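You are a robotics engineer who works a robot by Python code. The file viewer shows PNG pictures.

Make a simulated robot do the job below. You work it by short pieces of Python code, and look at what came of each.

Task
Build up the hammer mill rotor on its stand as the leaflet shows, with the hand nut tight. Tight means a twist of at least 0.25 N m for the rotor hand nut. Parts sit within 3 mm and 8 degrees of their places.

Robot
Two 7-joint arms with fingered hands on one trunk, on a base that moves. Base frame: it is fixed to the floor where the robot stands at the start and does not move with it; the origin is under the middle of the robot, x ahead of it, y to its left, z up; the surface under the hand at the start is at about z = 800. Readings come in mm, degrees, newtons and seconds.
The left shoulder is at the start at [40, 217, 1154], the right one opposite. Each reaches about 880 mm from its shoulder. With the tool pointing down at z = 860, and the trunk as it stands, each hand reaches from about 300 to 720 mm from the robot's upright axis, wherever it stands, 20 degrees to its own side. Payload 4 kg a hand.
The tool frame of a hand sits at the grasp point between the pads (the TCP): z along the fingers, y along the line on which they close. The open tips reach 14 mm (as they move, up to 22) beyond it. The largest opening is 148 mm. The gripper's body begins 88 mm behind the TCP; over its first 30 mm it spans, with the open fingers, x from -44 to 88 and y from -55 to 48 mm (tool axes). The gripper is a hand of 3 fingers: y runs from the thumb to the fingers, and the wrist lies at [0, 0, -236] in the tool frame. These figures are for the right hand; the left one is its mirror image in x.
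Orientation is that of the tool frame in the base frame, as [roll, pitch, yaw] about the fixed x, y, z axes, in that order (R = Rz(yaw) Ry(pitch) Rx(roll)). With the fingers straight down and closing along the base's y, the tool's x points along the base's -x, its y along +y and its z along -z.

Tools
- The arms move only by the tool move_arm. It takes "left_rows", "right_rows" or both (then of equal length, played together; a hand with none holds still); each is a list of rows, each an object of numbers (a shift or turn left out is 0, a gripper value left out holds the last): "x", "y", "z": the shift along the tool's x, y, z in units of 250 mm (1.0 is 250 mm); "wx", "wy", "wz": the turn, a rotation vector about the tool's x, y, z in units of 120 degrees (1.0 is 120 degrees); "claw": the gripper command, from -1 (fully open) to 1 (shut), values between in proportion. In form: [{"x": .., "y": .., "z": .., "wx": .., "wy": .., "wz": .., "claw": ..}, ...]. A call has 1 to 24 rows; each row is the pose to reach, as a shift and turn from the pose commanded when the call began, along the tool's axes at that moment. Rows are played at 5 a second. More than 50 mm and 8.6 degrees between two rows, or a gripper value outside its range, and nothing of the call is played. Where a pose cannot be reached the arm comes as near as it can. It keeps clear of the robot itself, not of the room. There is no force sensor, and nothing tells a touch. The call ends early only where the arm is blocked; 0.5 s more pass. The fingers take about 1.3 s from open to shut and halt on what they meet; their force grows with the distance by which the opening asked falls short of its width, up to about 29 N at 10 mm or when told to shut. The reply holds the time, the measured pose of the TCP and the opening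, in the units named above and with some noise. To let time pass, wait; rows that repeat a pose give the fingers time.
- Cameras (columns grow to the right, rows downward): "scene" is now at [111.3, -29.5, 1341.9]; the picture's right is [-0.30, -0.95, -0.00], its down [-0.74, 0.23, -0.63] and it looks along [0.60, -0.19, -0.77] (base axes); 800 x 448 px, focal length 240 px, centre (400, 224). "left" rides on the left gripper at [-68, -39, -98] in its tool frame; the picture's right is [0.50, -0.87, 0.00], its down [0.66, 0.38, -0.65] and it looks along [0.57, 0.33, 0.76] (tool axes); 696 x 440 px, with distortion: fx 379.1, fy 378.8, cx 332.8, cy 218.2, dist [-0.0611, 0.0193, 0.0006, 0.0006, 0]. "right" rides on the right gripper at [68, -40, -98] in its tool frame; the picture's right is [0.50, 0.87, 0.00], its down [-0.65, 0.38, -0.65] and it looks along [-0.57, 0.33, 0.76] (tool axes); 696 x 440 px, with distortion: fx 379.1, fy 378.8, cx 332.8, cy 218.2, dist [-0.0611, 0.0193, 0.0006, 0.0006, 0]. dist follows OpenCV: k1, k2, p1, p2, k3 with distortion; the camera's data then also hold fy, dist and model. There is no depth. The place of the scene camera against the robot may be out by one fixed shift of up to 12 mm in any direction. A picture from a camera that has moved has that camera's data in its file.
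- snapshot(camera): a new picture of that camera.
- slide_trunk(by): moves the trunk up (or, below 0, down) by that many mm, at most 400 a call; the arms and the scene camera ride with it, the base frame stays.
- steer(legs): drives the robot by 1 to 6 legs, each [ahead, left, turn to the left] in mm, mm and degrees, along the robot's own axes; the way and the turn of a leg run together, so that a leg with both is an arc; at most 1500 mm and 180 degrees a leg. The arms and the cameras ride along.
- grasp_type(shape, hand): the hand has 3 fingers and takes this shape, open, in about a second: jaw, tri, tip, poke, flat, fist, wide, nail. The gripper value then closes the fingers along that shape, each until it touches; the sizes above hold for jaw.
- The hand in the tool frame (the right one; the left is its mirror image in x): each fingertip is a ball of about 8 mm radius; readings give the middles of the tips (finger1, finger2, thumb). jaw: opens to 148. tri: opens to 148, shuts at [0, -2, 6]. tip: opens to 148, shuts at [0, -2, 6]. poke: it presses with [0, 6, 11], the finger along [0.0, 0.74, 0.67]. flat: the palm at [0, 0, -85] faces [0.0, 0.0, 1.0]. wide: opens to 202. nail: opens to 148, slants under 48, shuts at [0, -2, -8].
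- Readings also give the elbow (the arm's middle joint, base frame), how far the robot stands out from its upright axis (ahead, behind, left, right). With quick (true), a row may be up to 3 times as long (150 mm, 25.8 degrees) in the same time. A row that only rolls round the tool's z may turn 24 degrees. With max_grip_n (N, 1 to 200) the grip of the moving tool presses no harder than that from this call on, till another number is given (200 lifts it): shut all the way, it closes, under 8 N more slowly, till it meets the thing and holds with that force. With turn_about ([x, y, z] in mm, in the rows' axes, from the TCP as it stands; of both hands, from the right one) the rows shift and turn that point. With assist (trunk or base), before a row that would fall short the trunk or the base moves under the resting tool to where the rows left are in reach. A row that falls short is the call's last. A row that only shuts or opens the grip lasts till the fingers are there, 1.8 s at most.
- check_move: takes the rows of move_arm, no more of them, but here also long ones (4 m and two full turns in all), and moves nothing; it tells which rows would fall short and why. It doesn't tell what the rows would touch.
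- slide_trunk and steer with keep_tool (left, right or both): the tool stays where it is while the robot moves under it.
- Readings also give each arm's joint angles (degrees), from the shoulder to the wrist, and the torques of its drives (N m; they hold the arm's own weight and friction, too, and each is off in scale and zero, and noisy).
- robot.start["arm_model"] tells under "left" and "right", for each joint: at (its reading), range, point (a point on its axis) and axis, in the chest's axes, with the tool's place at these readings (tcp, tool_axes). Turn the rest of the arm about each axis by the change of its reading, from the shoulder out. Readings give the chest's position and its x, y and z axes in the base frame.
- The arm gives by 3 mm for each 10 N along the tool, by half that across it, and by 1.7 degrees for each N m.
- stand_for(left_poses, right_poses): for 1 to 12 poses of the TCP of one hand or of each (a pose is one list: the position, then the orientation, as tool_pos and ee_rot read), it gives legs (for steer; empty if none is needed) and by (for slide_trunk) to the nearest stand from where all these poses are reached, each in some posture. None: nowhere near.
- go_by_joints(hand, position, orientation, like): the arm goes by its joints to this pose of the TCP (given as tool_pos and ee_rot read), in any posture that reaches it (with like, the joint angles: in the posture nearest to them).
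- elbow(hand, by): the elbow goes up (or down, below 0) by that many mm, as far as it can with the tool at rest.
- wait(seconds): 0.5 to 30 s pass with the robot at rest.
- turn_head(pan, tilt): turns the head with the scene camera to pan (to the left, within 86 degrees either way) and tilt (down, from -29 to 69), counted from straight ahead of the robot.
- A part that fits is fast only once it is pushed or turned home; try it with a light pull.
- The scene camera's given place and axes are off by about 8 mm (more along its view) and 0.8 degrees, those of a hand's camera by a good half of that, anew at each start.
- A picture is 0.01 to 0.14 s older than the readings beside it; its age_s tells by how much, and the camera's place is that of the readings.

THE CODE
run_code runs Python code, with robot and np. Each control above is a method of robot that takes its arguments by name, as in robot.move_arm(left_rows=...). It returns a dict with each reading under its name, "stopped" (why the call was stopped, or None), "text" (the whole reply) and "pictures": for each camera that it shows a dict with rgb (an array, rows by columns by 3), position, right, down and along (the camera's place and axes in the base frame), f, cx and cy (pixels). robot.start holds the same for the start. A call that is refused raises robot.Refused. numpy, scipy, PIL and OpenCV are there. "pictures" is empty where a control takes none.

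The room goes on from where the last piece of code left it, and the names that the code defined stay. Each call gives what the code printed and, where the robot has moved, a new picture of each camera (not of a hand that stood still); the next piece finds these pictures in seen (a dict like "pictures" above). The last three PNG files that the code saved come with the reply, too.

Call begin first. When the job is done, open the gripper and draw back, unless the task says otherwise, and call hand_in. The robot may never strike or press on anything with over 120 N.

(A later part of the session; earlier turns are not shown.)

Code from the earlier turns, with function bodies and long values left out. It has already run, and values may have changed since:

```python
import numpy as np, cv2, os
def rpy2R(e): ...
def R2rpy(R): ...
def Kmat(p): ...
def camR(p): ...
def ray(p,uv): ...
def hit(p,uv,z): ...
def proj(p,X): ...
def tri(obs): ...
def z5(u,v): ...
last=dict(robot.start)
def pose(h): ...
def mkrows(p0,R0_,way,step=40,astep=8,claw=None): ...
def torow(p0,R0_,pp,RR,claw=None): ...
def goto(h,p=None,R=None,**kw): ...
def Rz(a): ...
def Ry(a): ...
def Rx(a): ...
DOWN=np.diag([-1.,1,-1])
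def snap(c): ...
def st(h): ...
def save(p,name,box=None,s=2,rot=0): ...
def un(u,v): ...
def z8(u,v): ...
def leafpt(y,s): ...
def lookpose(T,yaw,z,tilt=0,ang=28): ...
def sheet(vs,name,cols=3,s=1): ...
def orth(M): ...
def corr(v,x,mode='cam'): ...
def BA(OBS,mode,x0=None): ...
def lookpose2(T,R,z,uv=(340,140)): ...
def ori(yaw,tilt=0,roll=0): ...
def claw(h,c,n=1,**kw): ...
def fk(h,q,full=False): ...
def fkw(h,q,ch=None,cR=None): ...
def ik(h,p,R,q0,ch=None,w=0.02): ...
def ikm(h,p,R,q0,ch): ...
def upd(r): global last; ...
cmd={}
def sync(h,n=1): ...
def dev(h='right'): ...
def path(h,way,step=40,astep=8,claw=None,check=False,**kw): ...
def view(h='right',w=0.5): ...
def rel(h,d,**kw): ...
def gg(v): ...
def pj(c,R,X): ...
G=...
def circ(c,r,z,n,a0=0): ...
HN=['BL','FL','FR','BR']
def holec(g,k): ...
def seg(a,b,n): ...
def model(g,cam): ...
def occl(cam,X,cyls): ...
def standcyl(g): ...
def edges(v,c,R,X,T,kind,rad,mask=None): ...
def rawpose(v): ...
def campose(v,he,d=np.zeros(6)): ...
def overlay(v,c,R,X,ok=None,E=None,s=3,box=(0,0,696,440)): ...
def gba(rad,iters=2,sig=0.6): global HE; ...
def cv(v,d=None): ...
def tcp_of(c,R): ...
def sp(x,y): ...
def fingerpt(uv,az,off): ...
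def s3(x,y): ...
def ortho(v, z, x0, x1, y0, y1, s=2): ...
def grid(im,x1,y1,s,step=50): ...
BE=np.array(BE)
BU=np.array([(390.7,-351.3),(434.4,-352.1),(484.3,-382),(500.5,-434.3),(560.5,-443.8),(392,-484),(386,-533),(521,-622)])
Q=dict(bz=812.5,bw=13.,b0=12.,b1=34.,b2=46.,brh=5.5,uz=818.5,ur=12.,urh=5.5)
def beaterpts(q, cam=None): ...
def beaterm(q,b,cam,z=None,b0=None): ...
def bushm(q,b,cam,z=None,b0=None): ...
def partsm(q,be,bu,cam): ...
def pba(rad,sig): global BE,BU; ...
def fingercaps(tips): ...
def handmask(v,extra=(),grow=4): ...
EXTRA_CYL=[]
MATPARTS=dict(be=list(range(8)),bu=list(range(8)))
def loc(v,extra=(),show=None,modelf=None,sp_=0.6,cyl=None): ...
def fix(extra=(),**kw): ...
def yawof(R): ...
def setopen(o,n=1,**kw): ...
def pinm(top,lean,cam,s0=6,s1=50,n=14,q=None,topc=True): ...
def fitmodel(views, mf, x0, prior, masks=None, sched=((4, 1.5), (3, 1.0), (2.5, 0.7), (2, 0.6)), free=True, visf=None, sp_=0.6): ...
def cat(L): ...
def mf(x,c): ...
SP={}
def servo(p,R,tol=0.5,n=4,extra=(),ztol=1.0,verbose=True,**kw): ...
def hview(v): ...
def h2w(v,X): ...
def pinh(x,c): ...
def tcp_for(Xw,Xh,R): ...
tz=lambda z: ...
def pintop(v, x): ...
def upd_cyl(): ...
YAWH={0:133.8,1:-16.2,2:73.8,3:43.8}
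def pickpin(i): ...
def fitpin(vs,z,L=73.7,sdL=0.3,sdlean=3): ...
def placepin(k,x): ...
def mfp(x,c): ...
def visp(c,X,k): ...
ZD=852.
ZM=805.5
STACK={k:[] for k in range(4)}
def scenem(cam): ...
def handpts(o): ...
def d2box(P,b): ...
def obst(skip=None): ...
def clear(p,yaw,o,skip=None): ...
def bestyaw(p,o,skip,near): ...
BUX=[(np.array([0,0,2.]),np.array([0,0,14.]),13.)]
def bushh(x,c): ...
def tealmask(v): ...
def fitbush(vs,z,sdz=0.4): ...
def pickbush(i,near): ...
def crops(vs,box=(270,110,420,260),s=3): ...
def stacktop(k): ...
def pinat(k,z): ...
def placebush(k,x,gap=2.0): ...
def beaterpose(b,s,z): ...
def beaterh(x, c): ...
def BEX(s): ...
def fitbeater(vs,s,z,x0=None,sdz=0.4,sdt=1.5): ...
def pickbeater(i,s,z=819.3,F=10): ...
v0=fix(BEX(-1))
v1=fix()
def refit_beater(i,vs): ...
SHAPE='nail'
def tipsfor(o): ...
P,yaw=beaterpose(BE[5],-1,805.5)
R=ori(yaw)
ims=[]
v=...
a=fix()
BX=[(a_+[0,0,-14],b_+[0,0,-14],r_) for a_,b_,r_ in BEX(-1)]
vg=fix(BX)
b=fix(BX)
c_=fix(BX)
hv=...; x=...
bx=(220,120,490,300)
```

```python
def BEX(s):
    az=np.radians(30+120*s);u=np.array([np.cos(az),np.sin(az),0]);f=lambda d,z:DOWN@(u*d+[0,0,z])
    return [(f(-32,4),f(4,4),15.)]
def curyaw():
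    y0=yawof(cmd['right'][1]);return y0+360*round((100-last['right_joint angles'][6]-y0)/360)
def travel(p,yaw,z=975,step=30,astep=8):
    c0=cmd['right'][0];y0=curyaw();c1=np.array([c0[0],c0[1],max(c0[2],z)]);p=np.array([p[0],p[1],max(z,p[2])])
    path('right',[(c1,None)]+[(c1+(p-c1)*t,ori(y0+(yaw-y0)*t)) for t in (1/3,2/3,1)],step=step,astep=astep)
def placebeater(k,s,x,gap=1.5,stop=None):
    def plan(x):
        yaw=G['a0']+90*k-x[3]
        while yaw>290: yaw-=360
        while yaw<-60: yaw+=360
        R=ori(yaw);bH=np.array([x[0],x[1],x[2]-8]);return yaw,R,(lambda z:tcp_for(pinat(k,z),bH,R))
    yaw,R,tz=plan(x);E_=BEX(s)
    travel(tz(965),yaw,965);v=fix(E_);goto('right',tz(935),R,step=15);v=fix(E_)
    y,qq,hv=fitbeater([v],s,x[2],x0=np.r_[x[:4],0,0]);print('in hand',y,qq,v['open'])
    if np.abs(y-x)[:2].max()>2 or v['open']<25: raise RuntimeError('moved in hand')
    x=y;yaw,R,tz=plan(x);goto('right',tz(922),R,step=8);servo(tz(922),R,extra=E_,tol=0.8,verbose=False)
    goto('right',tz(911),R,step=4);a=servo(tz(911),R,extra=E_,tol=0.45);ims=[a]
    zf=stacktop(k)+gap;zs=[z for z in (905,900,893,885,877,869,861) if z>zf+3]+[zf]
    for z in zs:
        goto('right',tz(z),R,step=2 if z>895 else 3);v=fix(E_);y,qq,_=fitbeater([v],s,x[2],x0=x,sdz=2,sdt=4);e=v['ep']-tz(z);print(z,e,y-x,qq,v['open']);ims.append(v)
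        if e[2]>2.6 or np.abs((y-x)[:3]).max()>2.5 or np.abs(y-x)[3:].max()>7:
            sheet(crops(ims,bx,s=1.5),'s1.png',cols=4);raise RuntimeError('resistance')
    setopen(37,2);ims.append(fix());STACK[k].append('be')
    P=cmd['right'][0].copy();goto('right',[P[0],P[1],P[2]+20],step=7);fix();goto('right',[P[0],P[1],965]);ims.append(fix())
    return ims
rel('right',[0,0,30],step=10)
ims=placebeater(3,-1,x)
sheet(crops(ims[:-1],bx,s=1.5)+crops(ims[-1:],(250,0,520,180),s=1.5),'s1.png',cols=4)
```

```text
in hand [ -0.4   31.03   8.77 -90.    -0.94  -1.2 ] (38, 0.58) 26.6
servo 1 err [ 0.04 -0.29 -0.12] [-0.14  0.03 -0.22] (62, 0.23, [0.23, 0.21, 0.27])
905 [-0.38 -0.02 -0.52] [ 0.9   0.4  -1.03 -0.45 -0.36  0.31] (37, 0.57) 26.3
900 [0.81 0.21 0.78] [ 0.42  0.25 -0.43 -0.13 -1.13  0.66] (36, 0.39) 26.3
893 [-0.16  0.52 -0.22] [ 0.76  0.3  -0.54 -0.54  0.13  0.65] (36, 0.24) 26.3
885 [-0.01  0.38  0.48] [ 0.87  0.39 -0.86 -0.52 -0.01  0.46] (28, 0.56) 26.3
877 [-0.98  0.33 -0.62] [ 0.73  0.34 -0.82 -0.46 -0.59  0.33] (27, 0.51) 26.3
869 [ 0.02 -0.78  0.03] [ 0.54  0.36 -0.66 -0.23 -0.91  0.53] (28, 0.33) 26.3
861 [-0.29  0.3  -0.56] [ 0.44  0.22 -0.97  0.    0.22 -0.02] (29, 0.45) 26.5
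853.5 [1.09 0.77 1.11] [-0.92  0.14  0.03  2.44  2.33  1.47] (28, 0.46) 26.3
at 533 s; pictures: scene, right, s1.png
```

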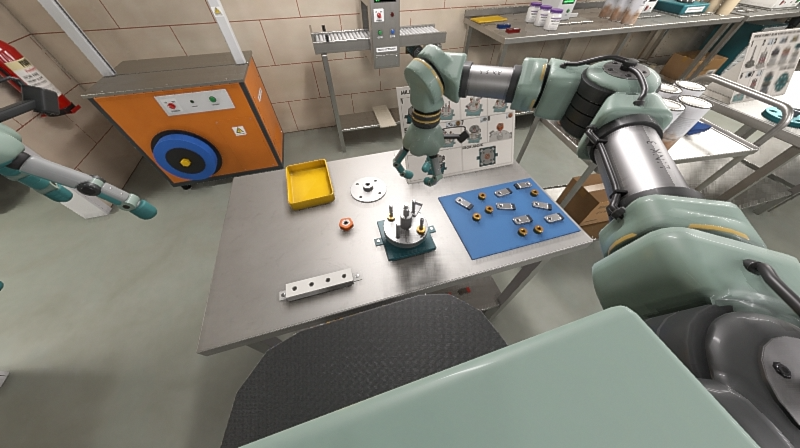

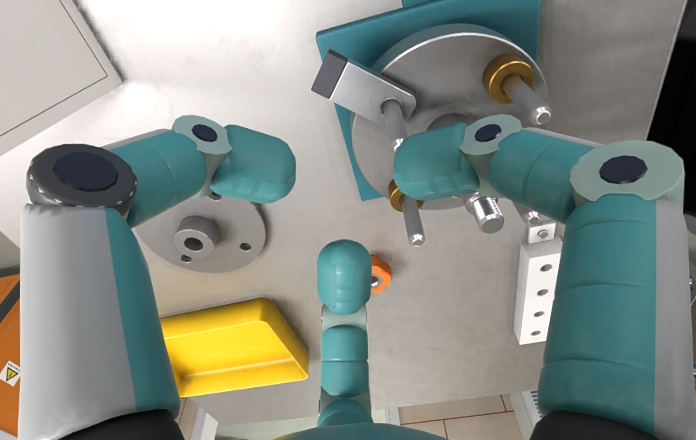

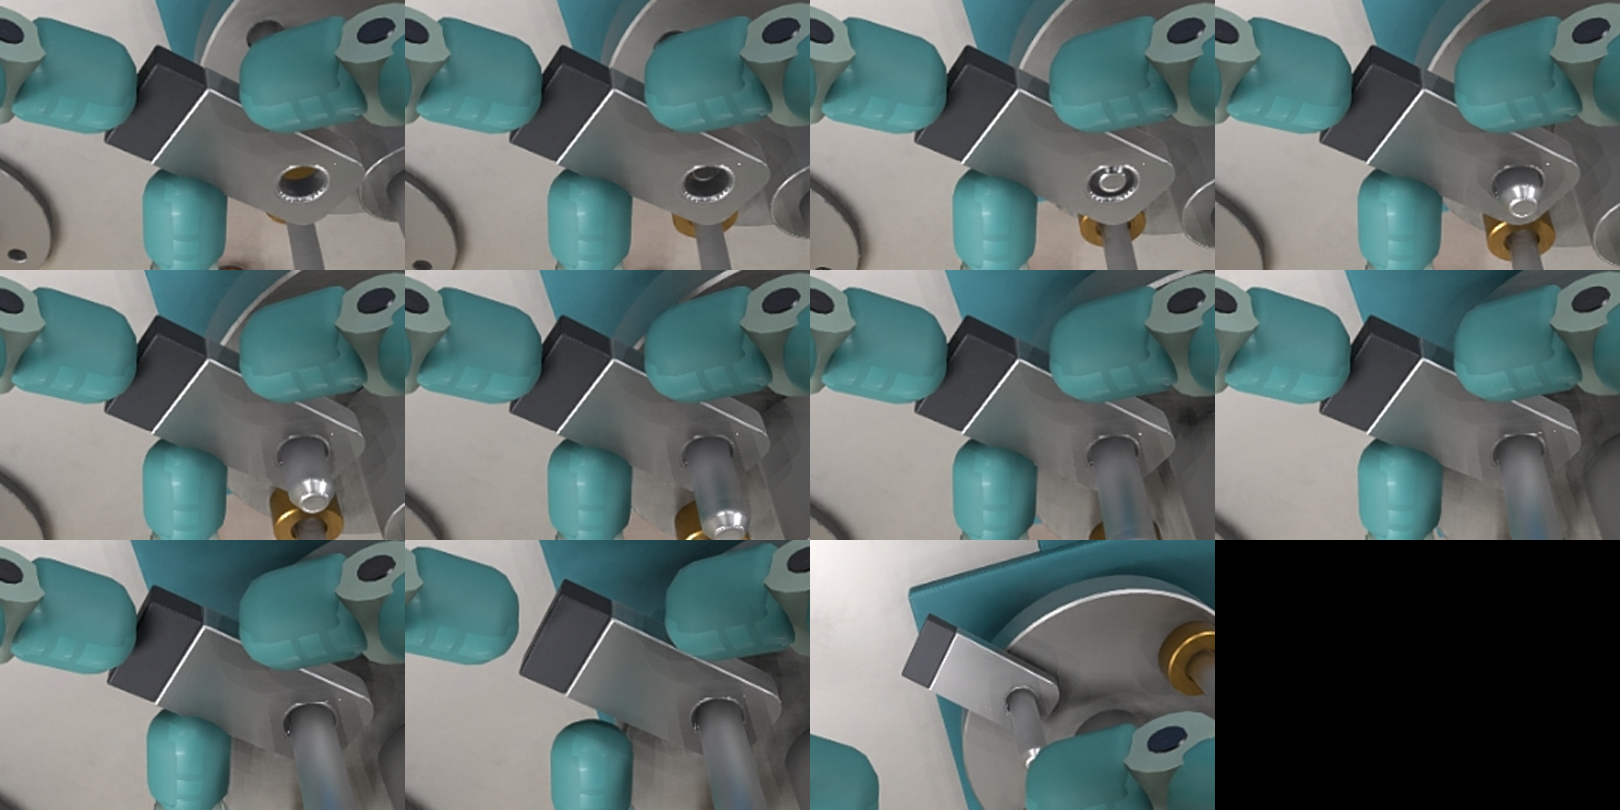

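```python
def upd_cyl():
    EXTRA_CYL[:]=[(p[0][0],p[0][1],6,852,p[0][2]-6) for p in SP.values()]
    for k in range(4):
        z=ZD;u=np.array([np.cos(np.radians(G['a0']+90*k)),np.sin(np.radians(G['a0']+90*k))])
        for s in STACK[k]:
            h=8 if s=='be' else 14
            for d in ((0,12,24,36) if s=='be' else (0,)):
                c=SP[k][0][:2]+u*d;EXTRA_CYL.append((c[0],c[1],15 if s=='be' else 13,z-2,z+h))
            z+=h
upd_cyl()
def checkbeater(k,vs,j=None):
    j=max(i for i,s in enumerate(STACK[k]) if s=='be') if j is None else j
    zt=ZD+sum(8 if s=='be' else 14 for s in STACK[k][:j+1]);P=pinat(k,zt)
    def mf(x,c):
        kk,X,T=beaterh(np.r_[P[0],P[1],x],c);m=kk!='h';return kk[m],X[m],T[m]
    cyl=[(P[0],P[1],6,zt,908),(G['cx'],G['cy'],17,852,897),(G['cx'],G['cy'],9,897,938)]+([(P[0],P[1],13,zt,zt+14)] if len(STACK[k])>j+1 else [])
    x,_,qq,sd=fitmodel(vs,mf,[zt,G['a0']+90*k,0,2],[2,6,2,4],free=False,visf=lambda c,X,kk:~occl(c,X,cyl),sched=((7,3),(5,2),(4,1.5),(3,1.),(2,.6)))
    print(HN[k],'layer',j+1,'dz %.1f az err %.1f roll %.1f droop %.1f'%(x[0]-zt,x[1]-G['a0']-90*k,x[2],x[3]),qq,sd.round(1));return x
checkbeater(3,[ims[-2],ims[-1]]);checkbeater(3,[ims[-1]])
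for i in MATPARTS['be']:
    P,yaw=beaterpose(BE[i],1,805.5);print(i,round(yaw),[round(clear(P,yaw,o,('be',i)),1) for o in (38,34)],end='; ')
```

```text
BR layer 1 dz 1.2 az err 4.6 roll -0.5 droop 5.0 (46, 0.53) [0.3 0.5 1.  1. ]
BR layer 1 dz 0.4 az err 5.5 roll -0.5 droop 4.4 (28, 0.64) [0.6 1.  1.6 2.8]
0 59 [np.float64(2.5), np.float64(2.6)]; 1 124 [np.float64(-3.5), np.float64(-3.0)]; 2 -65 [np.float64(-9.0), np.float64(-9.0)]; 3 99 [np.float64(-2.5), np.float64(-1.7)]; 4 86 [np.float64(-7.6), np.float64(-5.9)]; 6 117 [np.float64(-3.8), np.float64(-2.6)]; 7 119 [np.float64(-2.1), np.float64(-1.7)];
at 533 s; pictures: none, as the robot has not moved
```

```python
def comb(k,s,j=None,bias=0.):
    j=max(i for i,q in enumerate(STACK[k]) if q=='be') if j is None else j
    zt=ZD+sum(8 if q=='be' else 14 for q in STACK[k][:j+1]);az=G['a0']+90*k+bias
    u=np.array([np.cos(np.radians(az)),np.sin(np.radians(az)),0]);P=pinat(k,zt-6.5-8)+u*50
    yaw=az-30-120*s
    while yaw>290: yaw-=360
    while yaw<-60: yaw+=360
    R=ori(yaw)
    if abs(curyaw()-yaw)>20: travel([P[0],P[1],965],yaw,965)
    goto('right',P+[0,0,30],R,step=20);setopen(44);servo(P+[0,0,30],R,tol=0.8,verbose=False)
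    goto('right',P,R,step=8);a=servo(P,R,tol=0.4)
    setopen(35,1,max_grip_n=3);setopen(31,2);b=fix();print(b['open'],b['ep']-P);setopen(44,2);c=fix();checkbeater(k,[c],j)
    goto('right',P+[0,0,20],step=7);fix();goto('right',[P[0],P[1],965]);d=fix();checkbeater(k,[d],j)
    return [a,b,c,d]
ims=comb(3,-1)
sheet(crops(ims[:-1],(260,120,530,300),s=1.5)+crops(ims[-1:],(250,0,520,180),s=1.5),'s1.png',cols=4)
```

```text
servo 1 err [ 0.28  0.05 -0.06] [ 0.23 -0.09  0.13] (44, 0.31, [0.22, 0.29, 0.45])
30.8 [-0.06  0.68 -0.54]
BR layer 1 dz 1.7 az err 2.8 roll -0.0 droop 7.5 (25, 0.39) [0.2 0.5 1.  0.6]
BR layer 1 dz -0.0 az err 2.8 roll 0.1 droop 6.0 (25, 0.47) [0.9 0.8 1.6 2.9]
at 549 s; pictures: scene, right, s1.png
```

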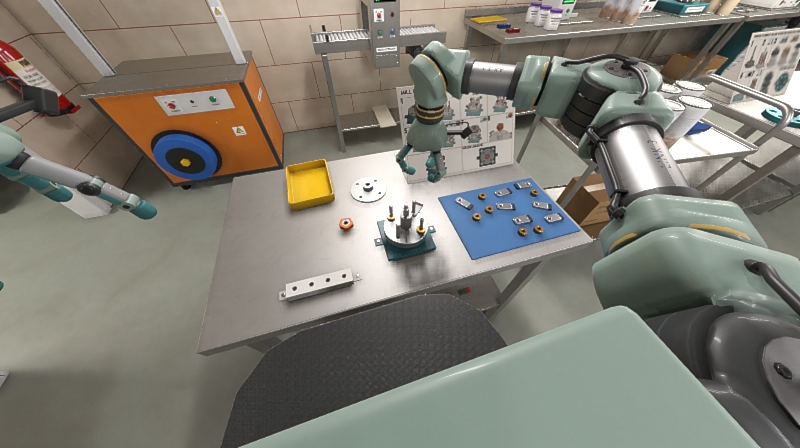

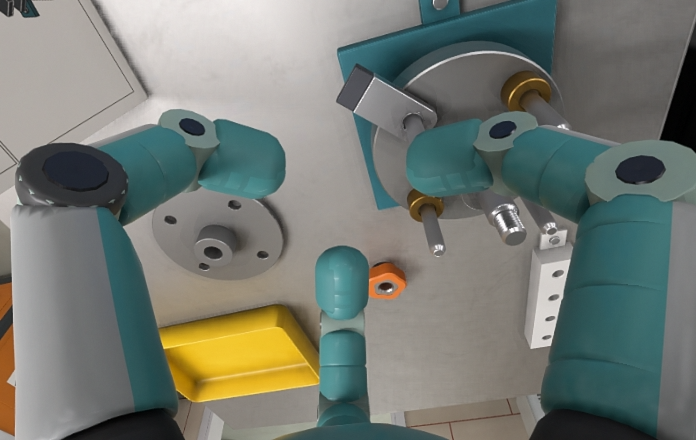

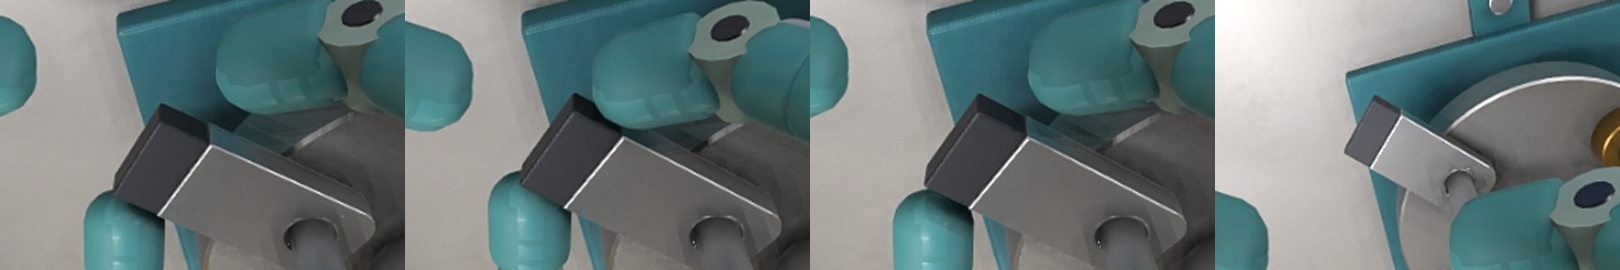

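```python
ims=comb(3,-1,bias=-2.3)
def pickbeater(i,s,o=38,dyaw=0):
    P,yaw=beaterpose(BE[i],s,805.5);R=ori(yaw);print('beater',i,'yaw',round(yaw,1),'clear',round(clear(P,yaw,o,('be',i)),1))
    travel([P[0],min(P[1],-340),965],yaw,965);goto('right',[P[0],P[1],880],R);setopen(o,1,max_grip_n=5);fix()
    goto('right',P+[0,0,24],R,step=20);v=servo(P+[0,0,24],R,tol=0.8,verbose=False)
    goto('right',P+[0,0,11],R,step=5);servo(P+[0,0,11],R,tol=0.6,verbose=False)
    goto('right',P+[0,0,3],R,step=3);a=servo(P+[0,0,3],R,tol=0.7,n=2)
    goto('right',P+[0,0,-2.2],R,step=2);a=fix();print('down',a['ep']-P,a['tips'][:,2])
    if a['ep'][2]-P[2]>1.5: raise RuntimeError('high')
    if a['ep'][2]-P[2]>-0.2: rel('right',[0,0,-1])
    claw('right',1,2,max_grip_n=5);MATPARTS['be'].remove(i);vg=fix(BEX(s))
    rel('right',[0,0,12],step=4);rel('right',[0,0,30],step=10);b=fix(BEX(s))
    x,qq,hv=fitbeater([b],s,Q['bz']-vg['ep'][2]);print('held',x,qq,vg['open'],b['open'])
    return x,[a,vg,b],hv
x,vs,hv=pickbeater(0,1)
bx1=(200,120,470,300)
sheet(crops(vs,bx1,s=2)+[overlay(hv[0],*hv[0]['dbg'],s=2,box=bx1)],'s1.png',cols=2)
```

```text
servo 3 err [-0.04  0.14  0.93] [-0.13  0.19  0.06] (43, 0.23, [0.23, 0.29, 0.43])
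30.4 [ 0.13 -0.05 -1.04]
BR layer 1 dz 1.5 az err -0.8 roll 0.2 droop 7.1 (25, 0.37) [0.2 0.4 0.9 0.7]
BR layer 1 dz -0.3 az err -0.6 roll 0.2 droop 6.1 (25, 0.5) [0.9 0.7 1.6 2.8]
beater 0 yaw 58.6 clear 2.5
servo 0 err [-0.49  0.15 -0.56] [ 0.09 -0.22 -0.17] (99, 0.68, [0.13, 0.12, 0.15])
down [ 0.48  1.75 -0.46] [-8.6 -8.1 -8.9]
held [ 27.07 -18.24   8.97 150.96   1.23  -4.3 ] (38, 0.88) 27.5 26.7
at 584 s; pictures: scene, right, s1.png
```

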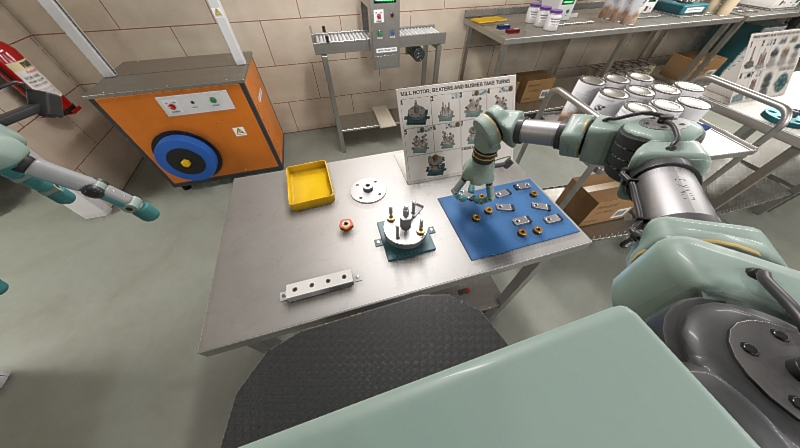

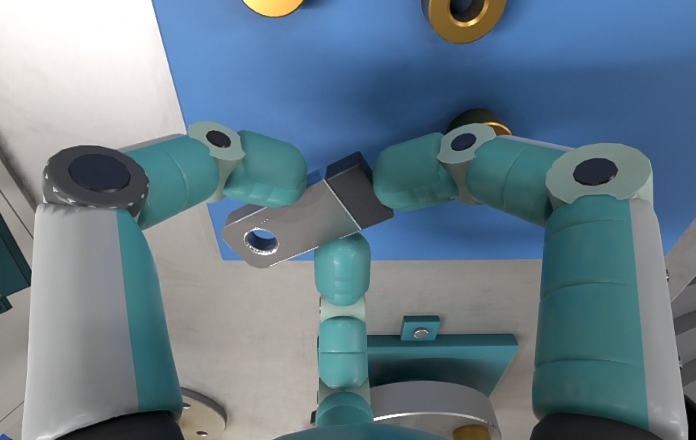

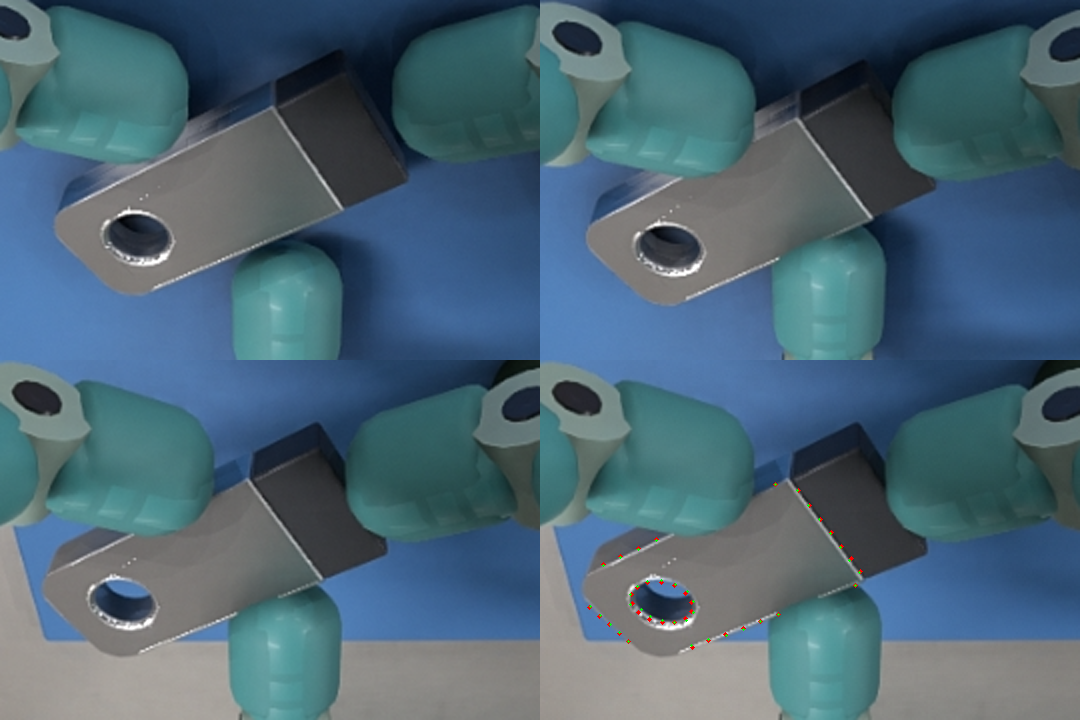

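```python
for q in vs[1:]: print(fitbeater([q],1,Q['bz']-vs[1]['ep'][2],sdt=0.3)[:2])
x=fitbeater([vs[2]],1,Q['bz']-vs[1]['ep'][2],sdt=0.3)[0]
BXS={-1:(220,120,490,300),1:(200,120,470,300)}
def placebeater(k,s,x,gap=1.2):
    def plan(x):
        yaw=G['a0']+90*k-x[3]
        while yaw>290: yaw-=360
        while yaw<-60: yaw+=360
        R=ori(yaw);bH=np.array([x[0],x[1],x[2]-8]);return yaw,R,(lambda z:tcp_for(pinat(k,z),bH,R))
    yaw,R,tz=plan(x);E_=BEX(s)
    travel(tz(965),yaw,965);v=fix(E_);goto('right',tz(935),R,step=15);v=fix(E_)
    y,qq,hv=fitbeater([v],s,x[2],x0=np.r_[x[:4],0,0],sdt=0.3);print('in hand',y,qq,v['open'])
    if np.abs(y-x)[:2].max()>2 or v['open']<25: raise RuntimeError('moved in hand')
    x=(x+y)/2;yaw,R,tz=plan(x);goto('right',tz(922),R,step=8);servo(tz(922),R,extra=E_,tol=0.8,verbose=False)
    goto('right',tz(911),R,step=4);a=servo(tz(911),R,extra=E_,tol=0.45);ims=[a];x0=fitbeater([a],s,x[2],x0=x,sdz=1,sdt=2)[0]
    zf=stacktop(k)+gap+(1.0 if 'be' in STACK[k] else 0);zs=[z for z in (905,900,893,885,877,869,861) if z>zf+3]+[zf]
    for z in zs:
        goto('right',tz(z),R,step=2 if z>895 else 3);v=fix(E_);y,qq,_=fitbeater([v],s,x[2],x0=x,sdz=1,sdt=2);e=v['ep']-tz(z);print(z,e.round(1),(y-x0).round(1),v['open']);ims.append(v)
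        if e[2]>2.6 or np.abs((y-x0)[:3]).max()>2.8 or np.abs(y-x0)[3:].max()>7 or v['open']<24.5:
            sheet(crops(ims,BXS[s],s=1.5),'s1.png',cols=4);raise RuntimeError('resistance')
    setopen(37,2);ims.append(fix());STACK[k].append('be');upd_cyl();xx=checkbeater(k,[ims[-1]])
    P=cmd['right'][0].copy();goto('right',[P[0],P[1],P[2]+20],step=7);fix();goto('right',[P[0],P[1],965]);ims.append(fix());checkbeater(k,[ims[-1]])
    sheet(crops([ims[0],ims[2],ims[-3],ims[-2]],BXS[s],s=1.5),'s1.png',cols=4)
    return xx[1]-G['a0']-90*k
err=placebeater(1,1,x)
```

```text
(array([ 27.74, -16.49,   9.15, 151.02,   0.01,  -0.08]), (40, 0.51))
(array([ 26.36, -17.87,   9.2 , 148.13,   0.07,  -0.04]), (31, 1.07))
in hand [ 28.07 -18.34   8.95 148.75   0.05  -0.06] (33, 1.34) 26.7
servo 1 err [0.08 0.14 0.21] [-0.13  0.22 -0.06] (75, 0.7, [0.22, 0.23, 0.27])
905 [ 0.1 -0.3  0.6] [ 0.2 -0.4 -0.2 -0.6  0.4 -0.3] 26.8
900 [-0.3  0.3  0.7] [-0.1 -0.2 -0.1 -0.2 -0.3 -0.4] 27.0
893 [ 0.4  0.  -0.6] [-0.3 -1.  -0.6 -0.8 -0.6 -1.9] 26.7
885 [-0.5 -0.4  1.3] [ 0.1 -0.2 -0.5 -0.   0.5 -1.6] 26.3
877 [-0.4 -0.7  1.6] [-0.1 -0.1 -0.1 -0.6  0.2 -0.6] 27.3
869 [ 0.1  1.5 -2.1] [-0.  -0.7  0.1 -3.1 -1.8  1.6] 27.1
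861 [-0.6 -0.6  0.6] [-0.2 -0.1  0.3 -2.  -1.8  2.1] 26.9
853.2 [0.1 0.5 0.2] [-0.6 -0.7  0.7 -3.4 -1.9  3.1] 26.9
FL layer 1 dz 1.4 az err -1.8 roll 0.3 droop 5.2 (20, 0.36) [0.2 0.6 1.  0.8]
FL layer 1 dz 0.9 az err -1.9 roll 0.2 droop 3.6 (29, 0.5) [0.6 1.1 1.5 2.9]
at 616 s; pictures: scene, right, s1.png
```

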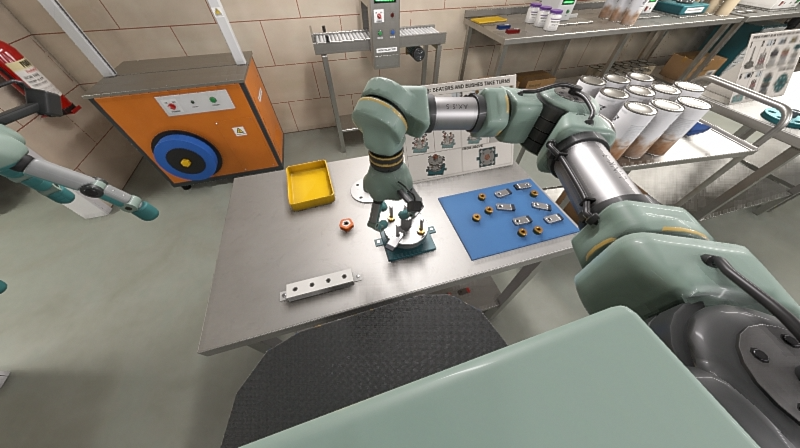

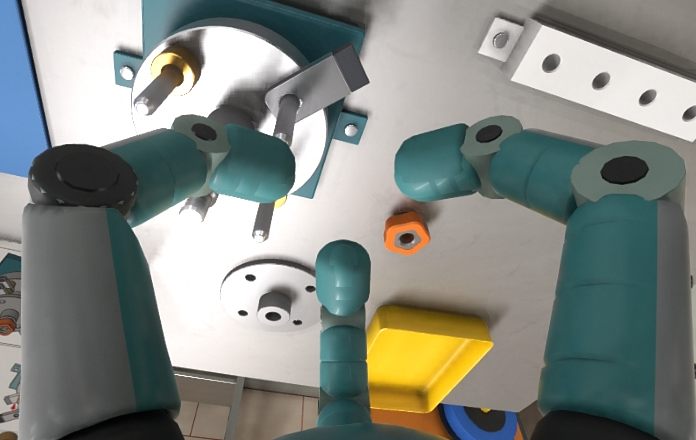

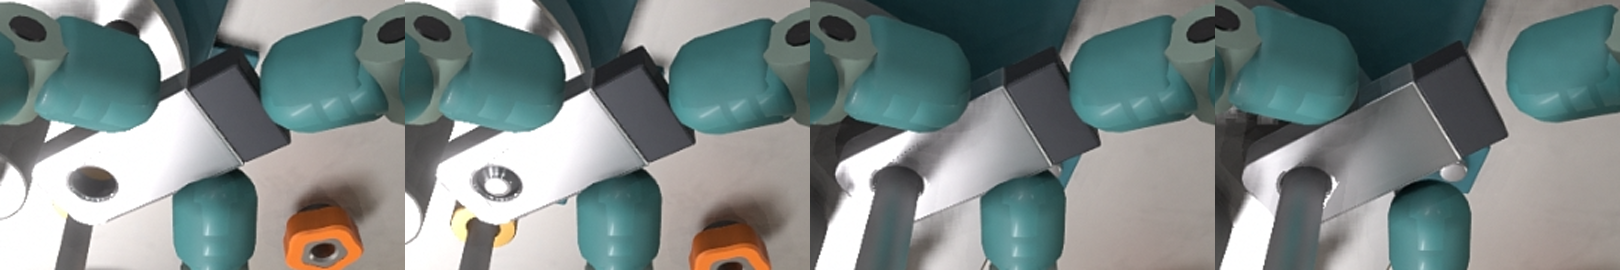

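```python
import itertools
def clear1(p,yaw,o,ob):
    P,Rr=handpts(o);W=np.array(p)+P@ori(yaw).T;t,b,z=ob
    d=d2box(W,b) if t=='b' else np.maximum(np.hypot(*(W[:,:2]-b[:2]).T)-b[2],0)
    return (np.hypot(d,np.maximum(W[:,2]-z,0))-Rr).min()
SHAPE='nail'
for i in MATPARTS['be']:
    P,yaw=beaterpose(BE[i],1,805.5)
    L=[('be%d'%j,clear1(P,yaw,37,('b',BE[j],ZM+8))) for j in MATPARTS['be'] if j!=i]+[('bu%d'%j,clear1(P,yaw,37,('c',np.r_[BU[j],12],ZM+14))) for j in MATPARTS['bu']]
    print('be',i,[(n,round(float(c),1)) for n,c in L if c<3])
print(last['chest position'],last['trunk travel left (down, up)'])
for cz in (1150,1080):
  for p in ([568,-596,805],[568,-596,900],[521,-620,820],[459,-621,805],[411,-624,805],[558,-538,805]):
    print(cz,p,*ikm('right',np.array(p),ori(90),np.array([80,60,-95,60,-120,95,0.]),np.array([4,0,cz])))
```

```text
be 1 [('be2', -3.4), ('be3', 2.9)]
be 2 [('be1', -2.7), ('bu7', -9.0)]
be 3 [('be1', -2.4)]
be 4 [('bu7', -7.2)]
be 6 [('be3', -1.2), ('be7', 1.8), ('bu5', -3.5)]
be 7 [('be4', -2.0)]
[2.8, 0.6, 1182.5] [-352.0, 154.0]
1150 [568, -596, 805] [  79.   40. -100.   11. -101.   91.  -57.] 8.9 [ 333. -426. 1089.]
1150 [568, -596, 900] [  89.   41.  -96.   11. -117.  105.  -63.] 3.4 [ 337. -429. 1143.]
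1150 [521, -620, 820] [  80.   53.  -96.   31. -109.   93.  -51.] 0.0 [ 281. -487. 1108.]
1150 [459, -621, 805] [  76.   68.  -92.   57. -113.   89.  -37.] 0.0 [ 201. -541. 1111.]
1150 [411, -624, 805] [  70.   76.  -86.   70. -115.   88.  -33.] 0.0 [ 149. -562. 1115.]
1150 [558, -538, 805] [  80.   50.  -97.   43. -110.   90.  -34.] 0.0 [ 294. -475. 1106.]
1080 [568, -596, 805] [  86.   41.  -97.   11. -113.  102.  -61.] 4.1 [ 336. -429. 1058.]
1080 [568, -596, 900] [  96.   41.  -94.   11. -128.  115.  -67.] 4.7 [ 336. -429. 1112.]
1080 [521, -620, 820] [  90.   56. -100.   37. -113.  102.  -51.] 0.0 [ 270. -500. 1079.]
1080 [459, -621, 805] [  88.   70.  -96.   61. -117.  100.  -40.] 0.0 [ 191. -548. 1073.]
1080 [411, -624, 805] [  83.   79.  -89.   73. -121.  101.  -37.] 0.0 [ 139. -567. 1070.]
1080 [558, -538, 805] [  90.   53. -100.   48. -113.   99.  -35.] 0.0 [ 286. -486. 1075.]
at 616 s; pictures: none, as the robot has not moved
```

```python
def shape(sh):
    global SHAPE
    c0=cmd['right'][0];goto('right',[c0[0],c0[1],max(c0[2],990)]);upd(robot.grasp_type(shape=sh,hand='right'));SHAPE=sh;fix()
def pickbush(i,near):
    P=np.r_[BU[i],820.8];yaw,cl=bestyaw(P,34,('bu',i),near);R=ori(yaw);print('bush',i,'yaw',yaw,'clear',round(cl,1))
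    travel([P[0],min(P[1],-340),975],yaw);setopen(34,1,max_grip_n=8);goto('right',[P[0],P[1],890],R);fix()
    goto('right',P+[0,0,26],R,step=20);servo(P+[0,0,26],R,tol=0.8,verbose=False)
    goto('right',P+[0,0,6],R,step=7);fix();goto('right',P,R,step=3);a=servo(P,R,tol=0.7,ztol=0.7,n=2)
    claw('right',1,2,max_grip_n=8);MATPARTS['bu'].remove(i);vg=fix(BUX)
    rel('right',[0,0,16],step=8);rel('right',[0,0,40],step=20);b=fix(BUX)
    x,qq,hv=fitbush([b],ZM+13.8-vg['ep'][2]);print('held',x,qq,vg['open'],b['open'])
    if not(18<b['open']<26 and np.hypot(*x[:2])<3.5): raise RuntimeError('bad hold')
    return x,[a,vg,b],hv
def placebush(k,x,gap=2.5):
    R=ori(YAWH[k]);bH=np.array([x[0],x[1],x[2]-13.8]);tz=lambda z:tcp_for(pinat(k,z),bH,R)
    travel(tz(962),YAWH[k]);fix(BUX)
    goto('right',tz(930),R,step=20);servo(tz(930),R,extra=BUX,tol=0.8,verbose=False)
    goto('right',tz(912),R,step=8);a=servo(tz(912),R,extra=BUX,tol=0.45);ims=[a];x0=fitbush([a],x[2],3)[0]
    zf=stacktop(k)+gap+1.5*STACK[k].count('be');zs=[z for z in (903,896,887,878,869) if z>zf+3]+[zf]
    for z in zs:
        goto('right',tz(z),R,step=2 if z>895 else 3.5);v=fix(BUX);y=fitbush([v],x[2],3)[0];e=v['ep']-tz(z);print(z,e.round(1),(y-x0).round(1),v['q_'][:2]);ims.append(v)
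        if e[2]>2.8 or np.abs((y-x0)[:3]).max()>2.5:
            sheet(crops(ims,s=2),'s1.png',cols=6);raise RuntimeError('resistance')
    setopen(31,2);ims.append(fix());STACK[k].append('bu');upd_cyl()
    P=pinat(k,908);goto('right',[P[0],P[1],930],step=8);fix();goto('right',[P[0],P[1],975]);ims.append(fix())
    if 'be' in STACK[k]: checkbeater(k,[ims[-1]])
    return crops([ims[0],ims[2],ims[-3],ims[-2]],s=1.5)+crops(ims[-1:],box=(270,0,420,150),s=1.5)
shape('tip')
x,vs,hv=pickbush(7,50);o1=placebush(3,x)
sheet(o1,'s1.png',cols=5)
```

```text
bush 7 yaw 35.0 clear 8.5
servo 0 err [-0.54 -0.11 -0.69] [ 0.09 -0.    0.15] (140, 0.55, [0.16, 0.13, 0.14])
held [ 0.4   0.17 -2.2   0.91 -1.34] (46, 0.4) 20.4 20.7
servo 2 err [ 0.17 -0.24 -0.  ] [ 0.09 -0.01  0.06] (67, 0.33, [0.21, 0.21, 0.22])
903 [ 0.9 -0.7 -1.2] [-0.1 -0.1  0.1  0.2 -0.1] (59, 0.28)
896 [ 0.  -0.   0.9] [ 0.  -0.2  0.1  0.1 -0. ] (53, 0.33)
887 [ 0.6  0.1 -1.6] [-0.4 -0.3  0.9  0.4  0.2] (49, 0.34)
878 [-1.4 -0.2  0.8] [-0.4 -0.4  0.8  0.   0.2] (51, 0.35)
869 [-0.4  0.6  1.1] [-0.4 -0.5  0.9  0.1  0.2] (55, 0.37)
864.0 [ 0.7  0.5 -1.2] [-0.4 -0.5  0.8 -0.2  0.5] (53, 0.28)
BR layer 1 dz 0.1 az err -0.8 roll -0.1 droop 1.3 (22, 0.15) [1.1 1.1 1.6 3.4]
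at 668 s; pictures: scene, right, s1.png
```

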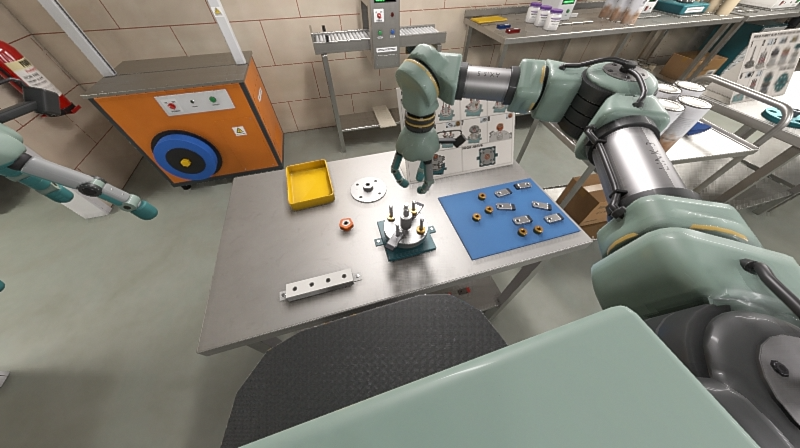

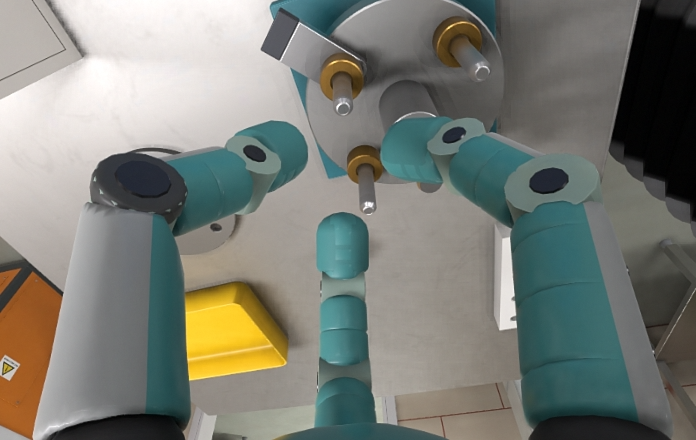

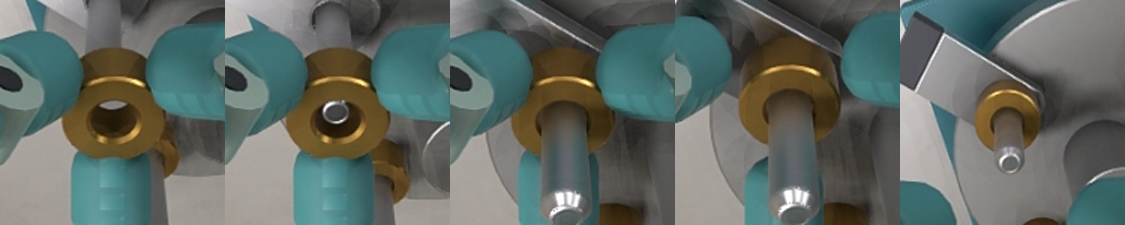

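```python
x,vs,hv=pickbush(5,20);o1=placebush(1,x)
sheet(o1,'s2.png',cols=5)
shape('nail')
def pickbeater(i,s,o=37):
    P,yaw=beaterpose(BE[i],s,805.5);R=ori(yaw);print('beater',i,'yaw',round(yaw,1),'clear',round(clear(P,yaw,o,('be',i)),1))
    travel([P[0],min(P[1],-340),965],yaw,965);setopen(o,1,max_grip_n=5);goto('right',[P[0],P[1],880],R);fix()
    goto('right',P+[0,0,24],R,step=20);v=servo(P+[0,0,24],R,tol=0.8,verbose=False)
    goto('right',P+[0,0,11],R,step=5);servo(P+[0,0,11],R,tol=0.6,verbose=False)
    goto('right',P+[0,0,3],R,step=3);a=servo(P+[0,0,3],R,tol=0.7,n=2,verbose=False)
    goto('right',P+[0,0,-2.2],R,step=2);a=fix();print('down',a['ep']-P,a['tips'][:,2])
    if a['ep'][2]-P[2]>1.5 or a['tips'][:,2].min()<-10.5: raise RuntimeError('high')
    if a['ep'][2]-P[2]>-0.2: rel('right',[0,0,-1])
    claw('right',1,2,max_grip_n=5);MATPARTS['be'].remove(i);vg=fix(BEX(s))
    rel('right',[0,0,12],step=4);rel('right',[0,0,30],step=10);b=fix(BEX(s))
    x0=fitbeater([vg],s,Q['bz']-vg['ep'][2],sdt=0.3)[0]
    x,qq,hv=fitbeater([b],s,Q['bz']-vg['ep'][2],x0=x0,sdt=0.3);print('held',x,qq,vg['open'],b['open'],(x-x0).round(1))
    if b['open']<25 or np.abs(x-x0)[:2].max()>2.5:
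        sheet(crops([a,vg,b],BXS[s],s=2),'s1.png',cols=3);raise RuntimeError('poor hold')
    return x,[a,vg,b],hv
x,vs,hv=pickbeater(4,1)
err=placebeater(2,1,x)
```

```text
bush 5 yaw 27.5 clear 9.1
servo 0 err [-0.48 -0.27 -0.09] [-0.05 -0.3   0.06] (95, 0.55, [0.13, 0.13, 0.21])
held [-0.15 -0.34 -1.71  1.45 -3.01] (47, 0.52) 18.7 19.2
servo 0 err [-0.1  -0.13  0.27] [ 0.1 -0.1  0.2] (73, 0.51, [0.23, 0.19, 0.35])
903 [-0.1 -1.5 -0.6] [ 0.1  0.2  0.  -0.7 -0.2] (79, 0.51)
896 [0.  0.4 0.8] [ 0.1  0.5 -0.1 -0.6 -0.4] (68, 0.76)
887 [-1.2 -0.3  0.2] [-0.2  0.3  0.4 -0.3  0.1] (62, 0.58)
878 [0.9 0.4 1.3] [-0.5 -0.1  1.1 -0.4  0.9] (61, 0.64)
869 [0.2 0.4 0.5] [-0.5 -0.1  1.1 -0.4  0.5] (64, 0.92)
864.0 [-0.3 -0.4 -2.4] [-0.7 -0.2  1.7 -0.7  0.9] (61, 0.36)
FL layer 1 dz -0.8 az err -1.8 roll -0.3 droop 0.7 (21, 0.29) [1.1 1.3 1.6 3.5]
beater 4 yaw 86.5 clear 5.4
down [ 1.18 -0.18 -0.26] [-7.6 -9.1 -8.3]
held [ 27.33 -17.72   8.46 146.91   0.07  -0.1 ] (33, 1.06) 28.1 26.6 [-0.7 -1.8 -0.2 -2.6  0.1 -0.1]
in hand [ 27.54 -18.35   8.33 146.44   0.01  -0.03] (34, 0.88) 26.5
servo 0 err [-0.27 -0.17 -0.19] [-0.04  0.1   0.02] (56, 0.34, [0.23, 0.22, 0.28])
905 [ 0.1 -0.7 -1.9] [-0.   0.   0.   0.   0.1  0.1] 26.5
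900 [0.3 0.1 0.7] [ 0.1  0.1  0.   0.1 -0.3  0.2] 26.5
893 [-0.1  0.2  0.3] [-0.1 -0.1  0.3  0.  -0.1  0.3] 26.6
885 [ 0.2  0.6 -0.3] [-0.1 -0.1  0.4 -0.2 -0.1  0.8] 26.5
877 [ 0.1  0.6 -1.5] [-0.  -0.2  0.2 -0.6 -0.   0.8] 26.6
867.2 [0.7 0.3 0.4] [0.2 1.  0.5 1.5 1.3 1.6] 26.7
FR layer 2 dz -0.4 az err -2.0 roll 0.0 droop 8.9 (14, 0.63) [0.3 1.  1.9 1.5]
FR layer 2 dz 0.1 az err 1.4 roll 0.1 droop 4.2 (29, 1.4) [0.9 1.3 1.6 3.2]
at 768 s; pictures: scene, right, s2.png, s1.png
```

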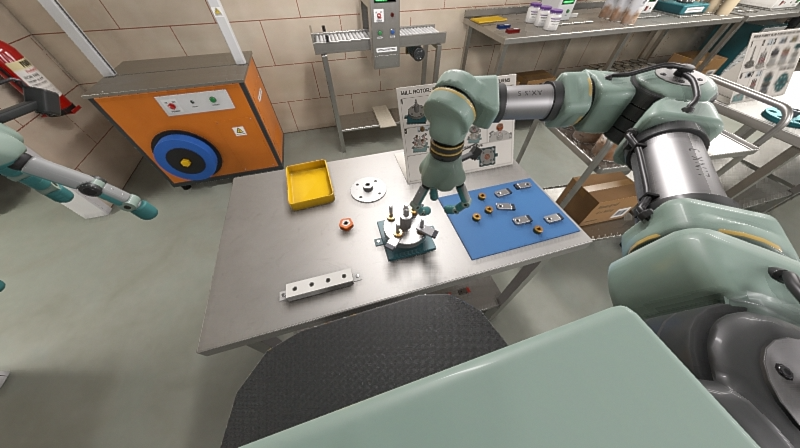

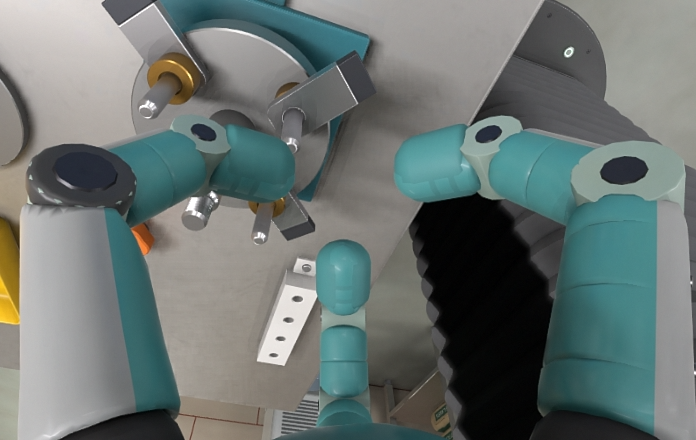

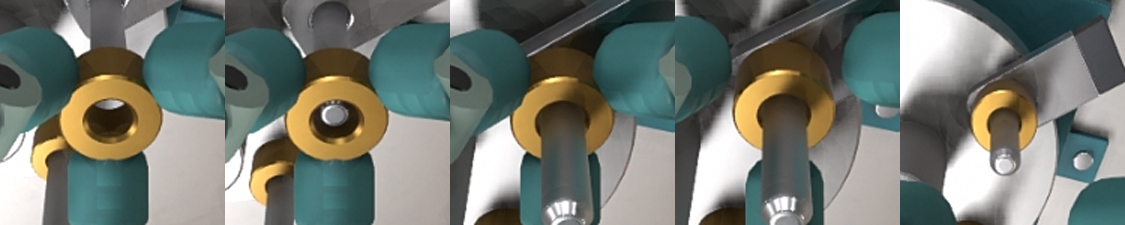

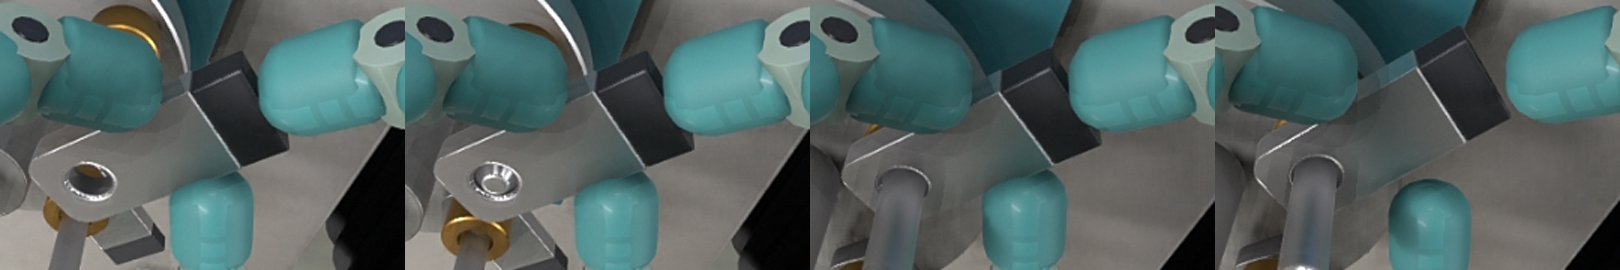

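```python
x,vs,hv=pickbeater(7,-1)
err=placebeater(0,-1,x)
def survey(yaws=(150,105,60,15),z=985):
    c0=cmd['right'][0];goto('right',[c0[0],c0[1],990]);claw('right',-1);vs=[]
    for yaw in yaws:
        R=ori(yaw);p=lookpose2([489.8,-153.6,880],R,z,(340,150));travel(p,yaw,z);vs.append(fix())
    return vs
def allcyl(skipk):
    L=[(G['cx'],G['cy'],17,852,897),(G['cx'],G['cy'],9,897,938)]
    for k in range(4):
        if k==skipk: continue
        L.append((*SP[k][0][:2],6,852,908));z=ZD;u=np.array([np.cos(np.radians(G['a0']+90*k)),np.sin(np.radians(G['a0']+90*k))])
        for s in STACK[k]:
            h=8 if s=='be' else 14
            for d in ((0,12,24,36) if s=='be' else (0,)): L.append((*(SP[k][0][:2]+u*d),14,z-2,z+h))
            z+=h
    return L
TOPDISC=False
def checkbeater(k,vs,j=None,show=False):
    j=max(i for i,s in enumerate(STACK[k]) if s=='be') if j is None else j
    zt=ZD+sum(8 if s=='be' else 14 for s in STACK[k][:j+1]);P=pinat(k,zt)
    def mf(x,c):
        kk,X,T=beaterh(np.r_[P[0],P[1],x],c);m=kk!='h'
        R=Rz(x[1])@Ry(x[3])@Rx(x[2]);o=np.r_[P[:2],x[0]];L=[(kk[m],X[m],T[m])]
        cl=Rz(G['a0']+90*k).T@(c-P)
        if cl[0]<46: a,b=seg(np.array([45.8,-11,0]),np.array([45.8,11,0]),6);L.append((np.array(['e']*6),a@R.T+o,b@R.T))
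        for sy in (-1,1):
            if cl[1]*sy<12: a,b=seg(np.array([35,12*sy,0]),np.array([45,12*sy,0]),4);L.append((np.array(['e']*4),a@R.T+o,b@R.T))
        return cat(L)
    cyl=allcyl(k)+[(P[0],P[1],6,zt,908)]+([(P[0],P[1],13,zt,zt+14)] if len(STACK[k])>j+1 else [])
    if len(STACK[k])>j+2:
        u=np.array([np.cos(np.radians(G['a0']+90*k)),np.sin(np.radians(G['a0']+90*k))]);cyl+=[(*(P[:2]+u*d),14,zt+12,zt+22) for d in (0,8,16,24,30,35)]
    if TOPDISC: cyl.append((G['cx'],G['cy'],63,896.5,903))
    x,_,qq,sd=fitmodel(vs,mf,[zt,G['a0']+90*k,0,2],[2,6,2,4],free=False,visf=lambda c,X,kk:~occl(c,X,cyl),sched=((6,3),(5,2),(4,1.5),(3,1.),(2,.6)))
    print(HN[k],'layer',j+1,'dz %.1f az err %.1f roll %.1f droop %.1f'%(x[0]-zt,x[1]-G['a0']-90*k,x[2],x[3]),qq,sd.round(1));return x
vs=survey()
for k in range(4): checkbeater(k,vs)
sheet([v['rgb'][0:290,170:520] for v in (vs[0],vs[3])],'s2.png',cols=2,s=2)
```

```text
beater 7 yaw -0.5 clear 46.6
down [-0.47  0.05 -0.42] [-9.  -9.1 -7.6]
held [ -0.3   31.25   8.67 -88.83  -0.02  -0.09] (36, 0.89) 28.6 27.4 [-0.6  0.3 -0.3  0.8 -0.1 -0.1]
in hand [  0.18  30.58   8.67 -89.77  -0.02   0.02] (39, 0.56) 27.4
servo 4 err [0.87 0.42 0.17] [-0.15  0.43 -0.27] (59, 0.29, [0.22, 0.23, 0.26])
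905 [-0.5  1.1  1. ] [-0.7  0.1 -0.1  0.8  0.9  0.2] 26.6
900 [ 0.4 -1.5  0.5] [ 0.1  0.   0.  -0.3  0.2  0.1] 27.1
893 [ 0.6  0.3 -1. ] [ 0.   0.   0.2 -0.2  0.4  0.4] 27.1
885 [-0.4  1.2 -0.1] [-0.3 -0.   0.2  0.4  0.6  0.3] 27.1
877 [ 0.7 -1.7  0.2] [-0.  -0.1  0.2 -0.2  0.5  0.3] 27.1
867.2 [-0.9  0.7 -0.9] [-0.5  0.1 -0.1  0.7  0.5 -0.5] 27.4
BL layer 2 dz 0.0 az err 4.6 roll 0.2 droop 6.3 (18, 0.71) [0.3 0.7 1.5 1. ]
BL layer 2 dz 1.1 az err 3.0 roll -1.0 droop 4.6 (26, 0.86) [1.  1.2 1.6 3.3]
BL layer 2 dz 1.8 az err 2.4 roll -1.7 droop 6.5 (138, 0.57) [0.3 0.2 0.8 0.5]
FL layer 1 dz 0.4 az err -2.0 roll -0.2 droop 1.7 (111, 0.4) [0.4 0.2 1.  0.6]
FR layer 2 dz 2.0 az err 2.7 roll 0.9 droop 6.6 (123, 0.74) [0.4 0.3 0.9 0.6]
BR layer 1 dz -0.1 az err -1.1 roll 0.3 droop 1.6 (107, 0.6) [0.5 0.2 1.1 1. ]
at 830 s; pictures: scene, right, s1.png, s2.png
```

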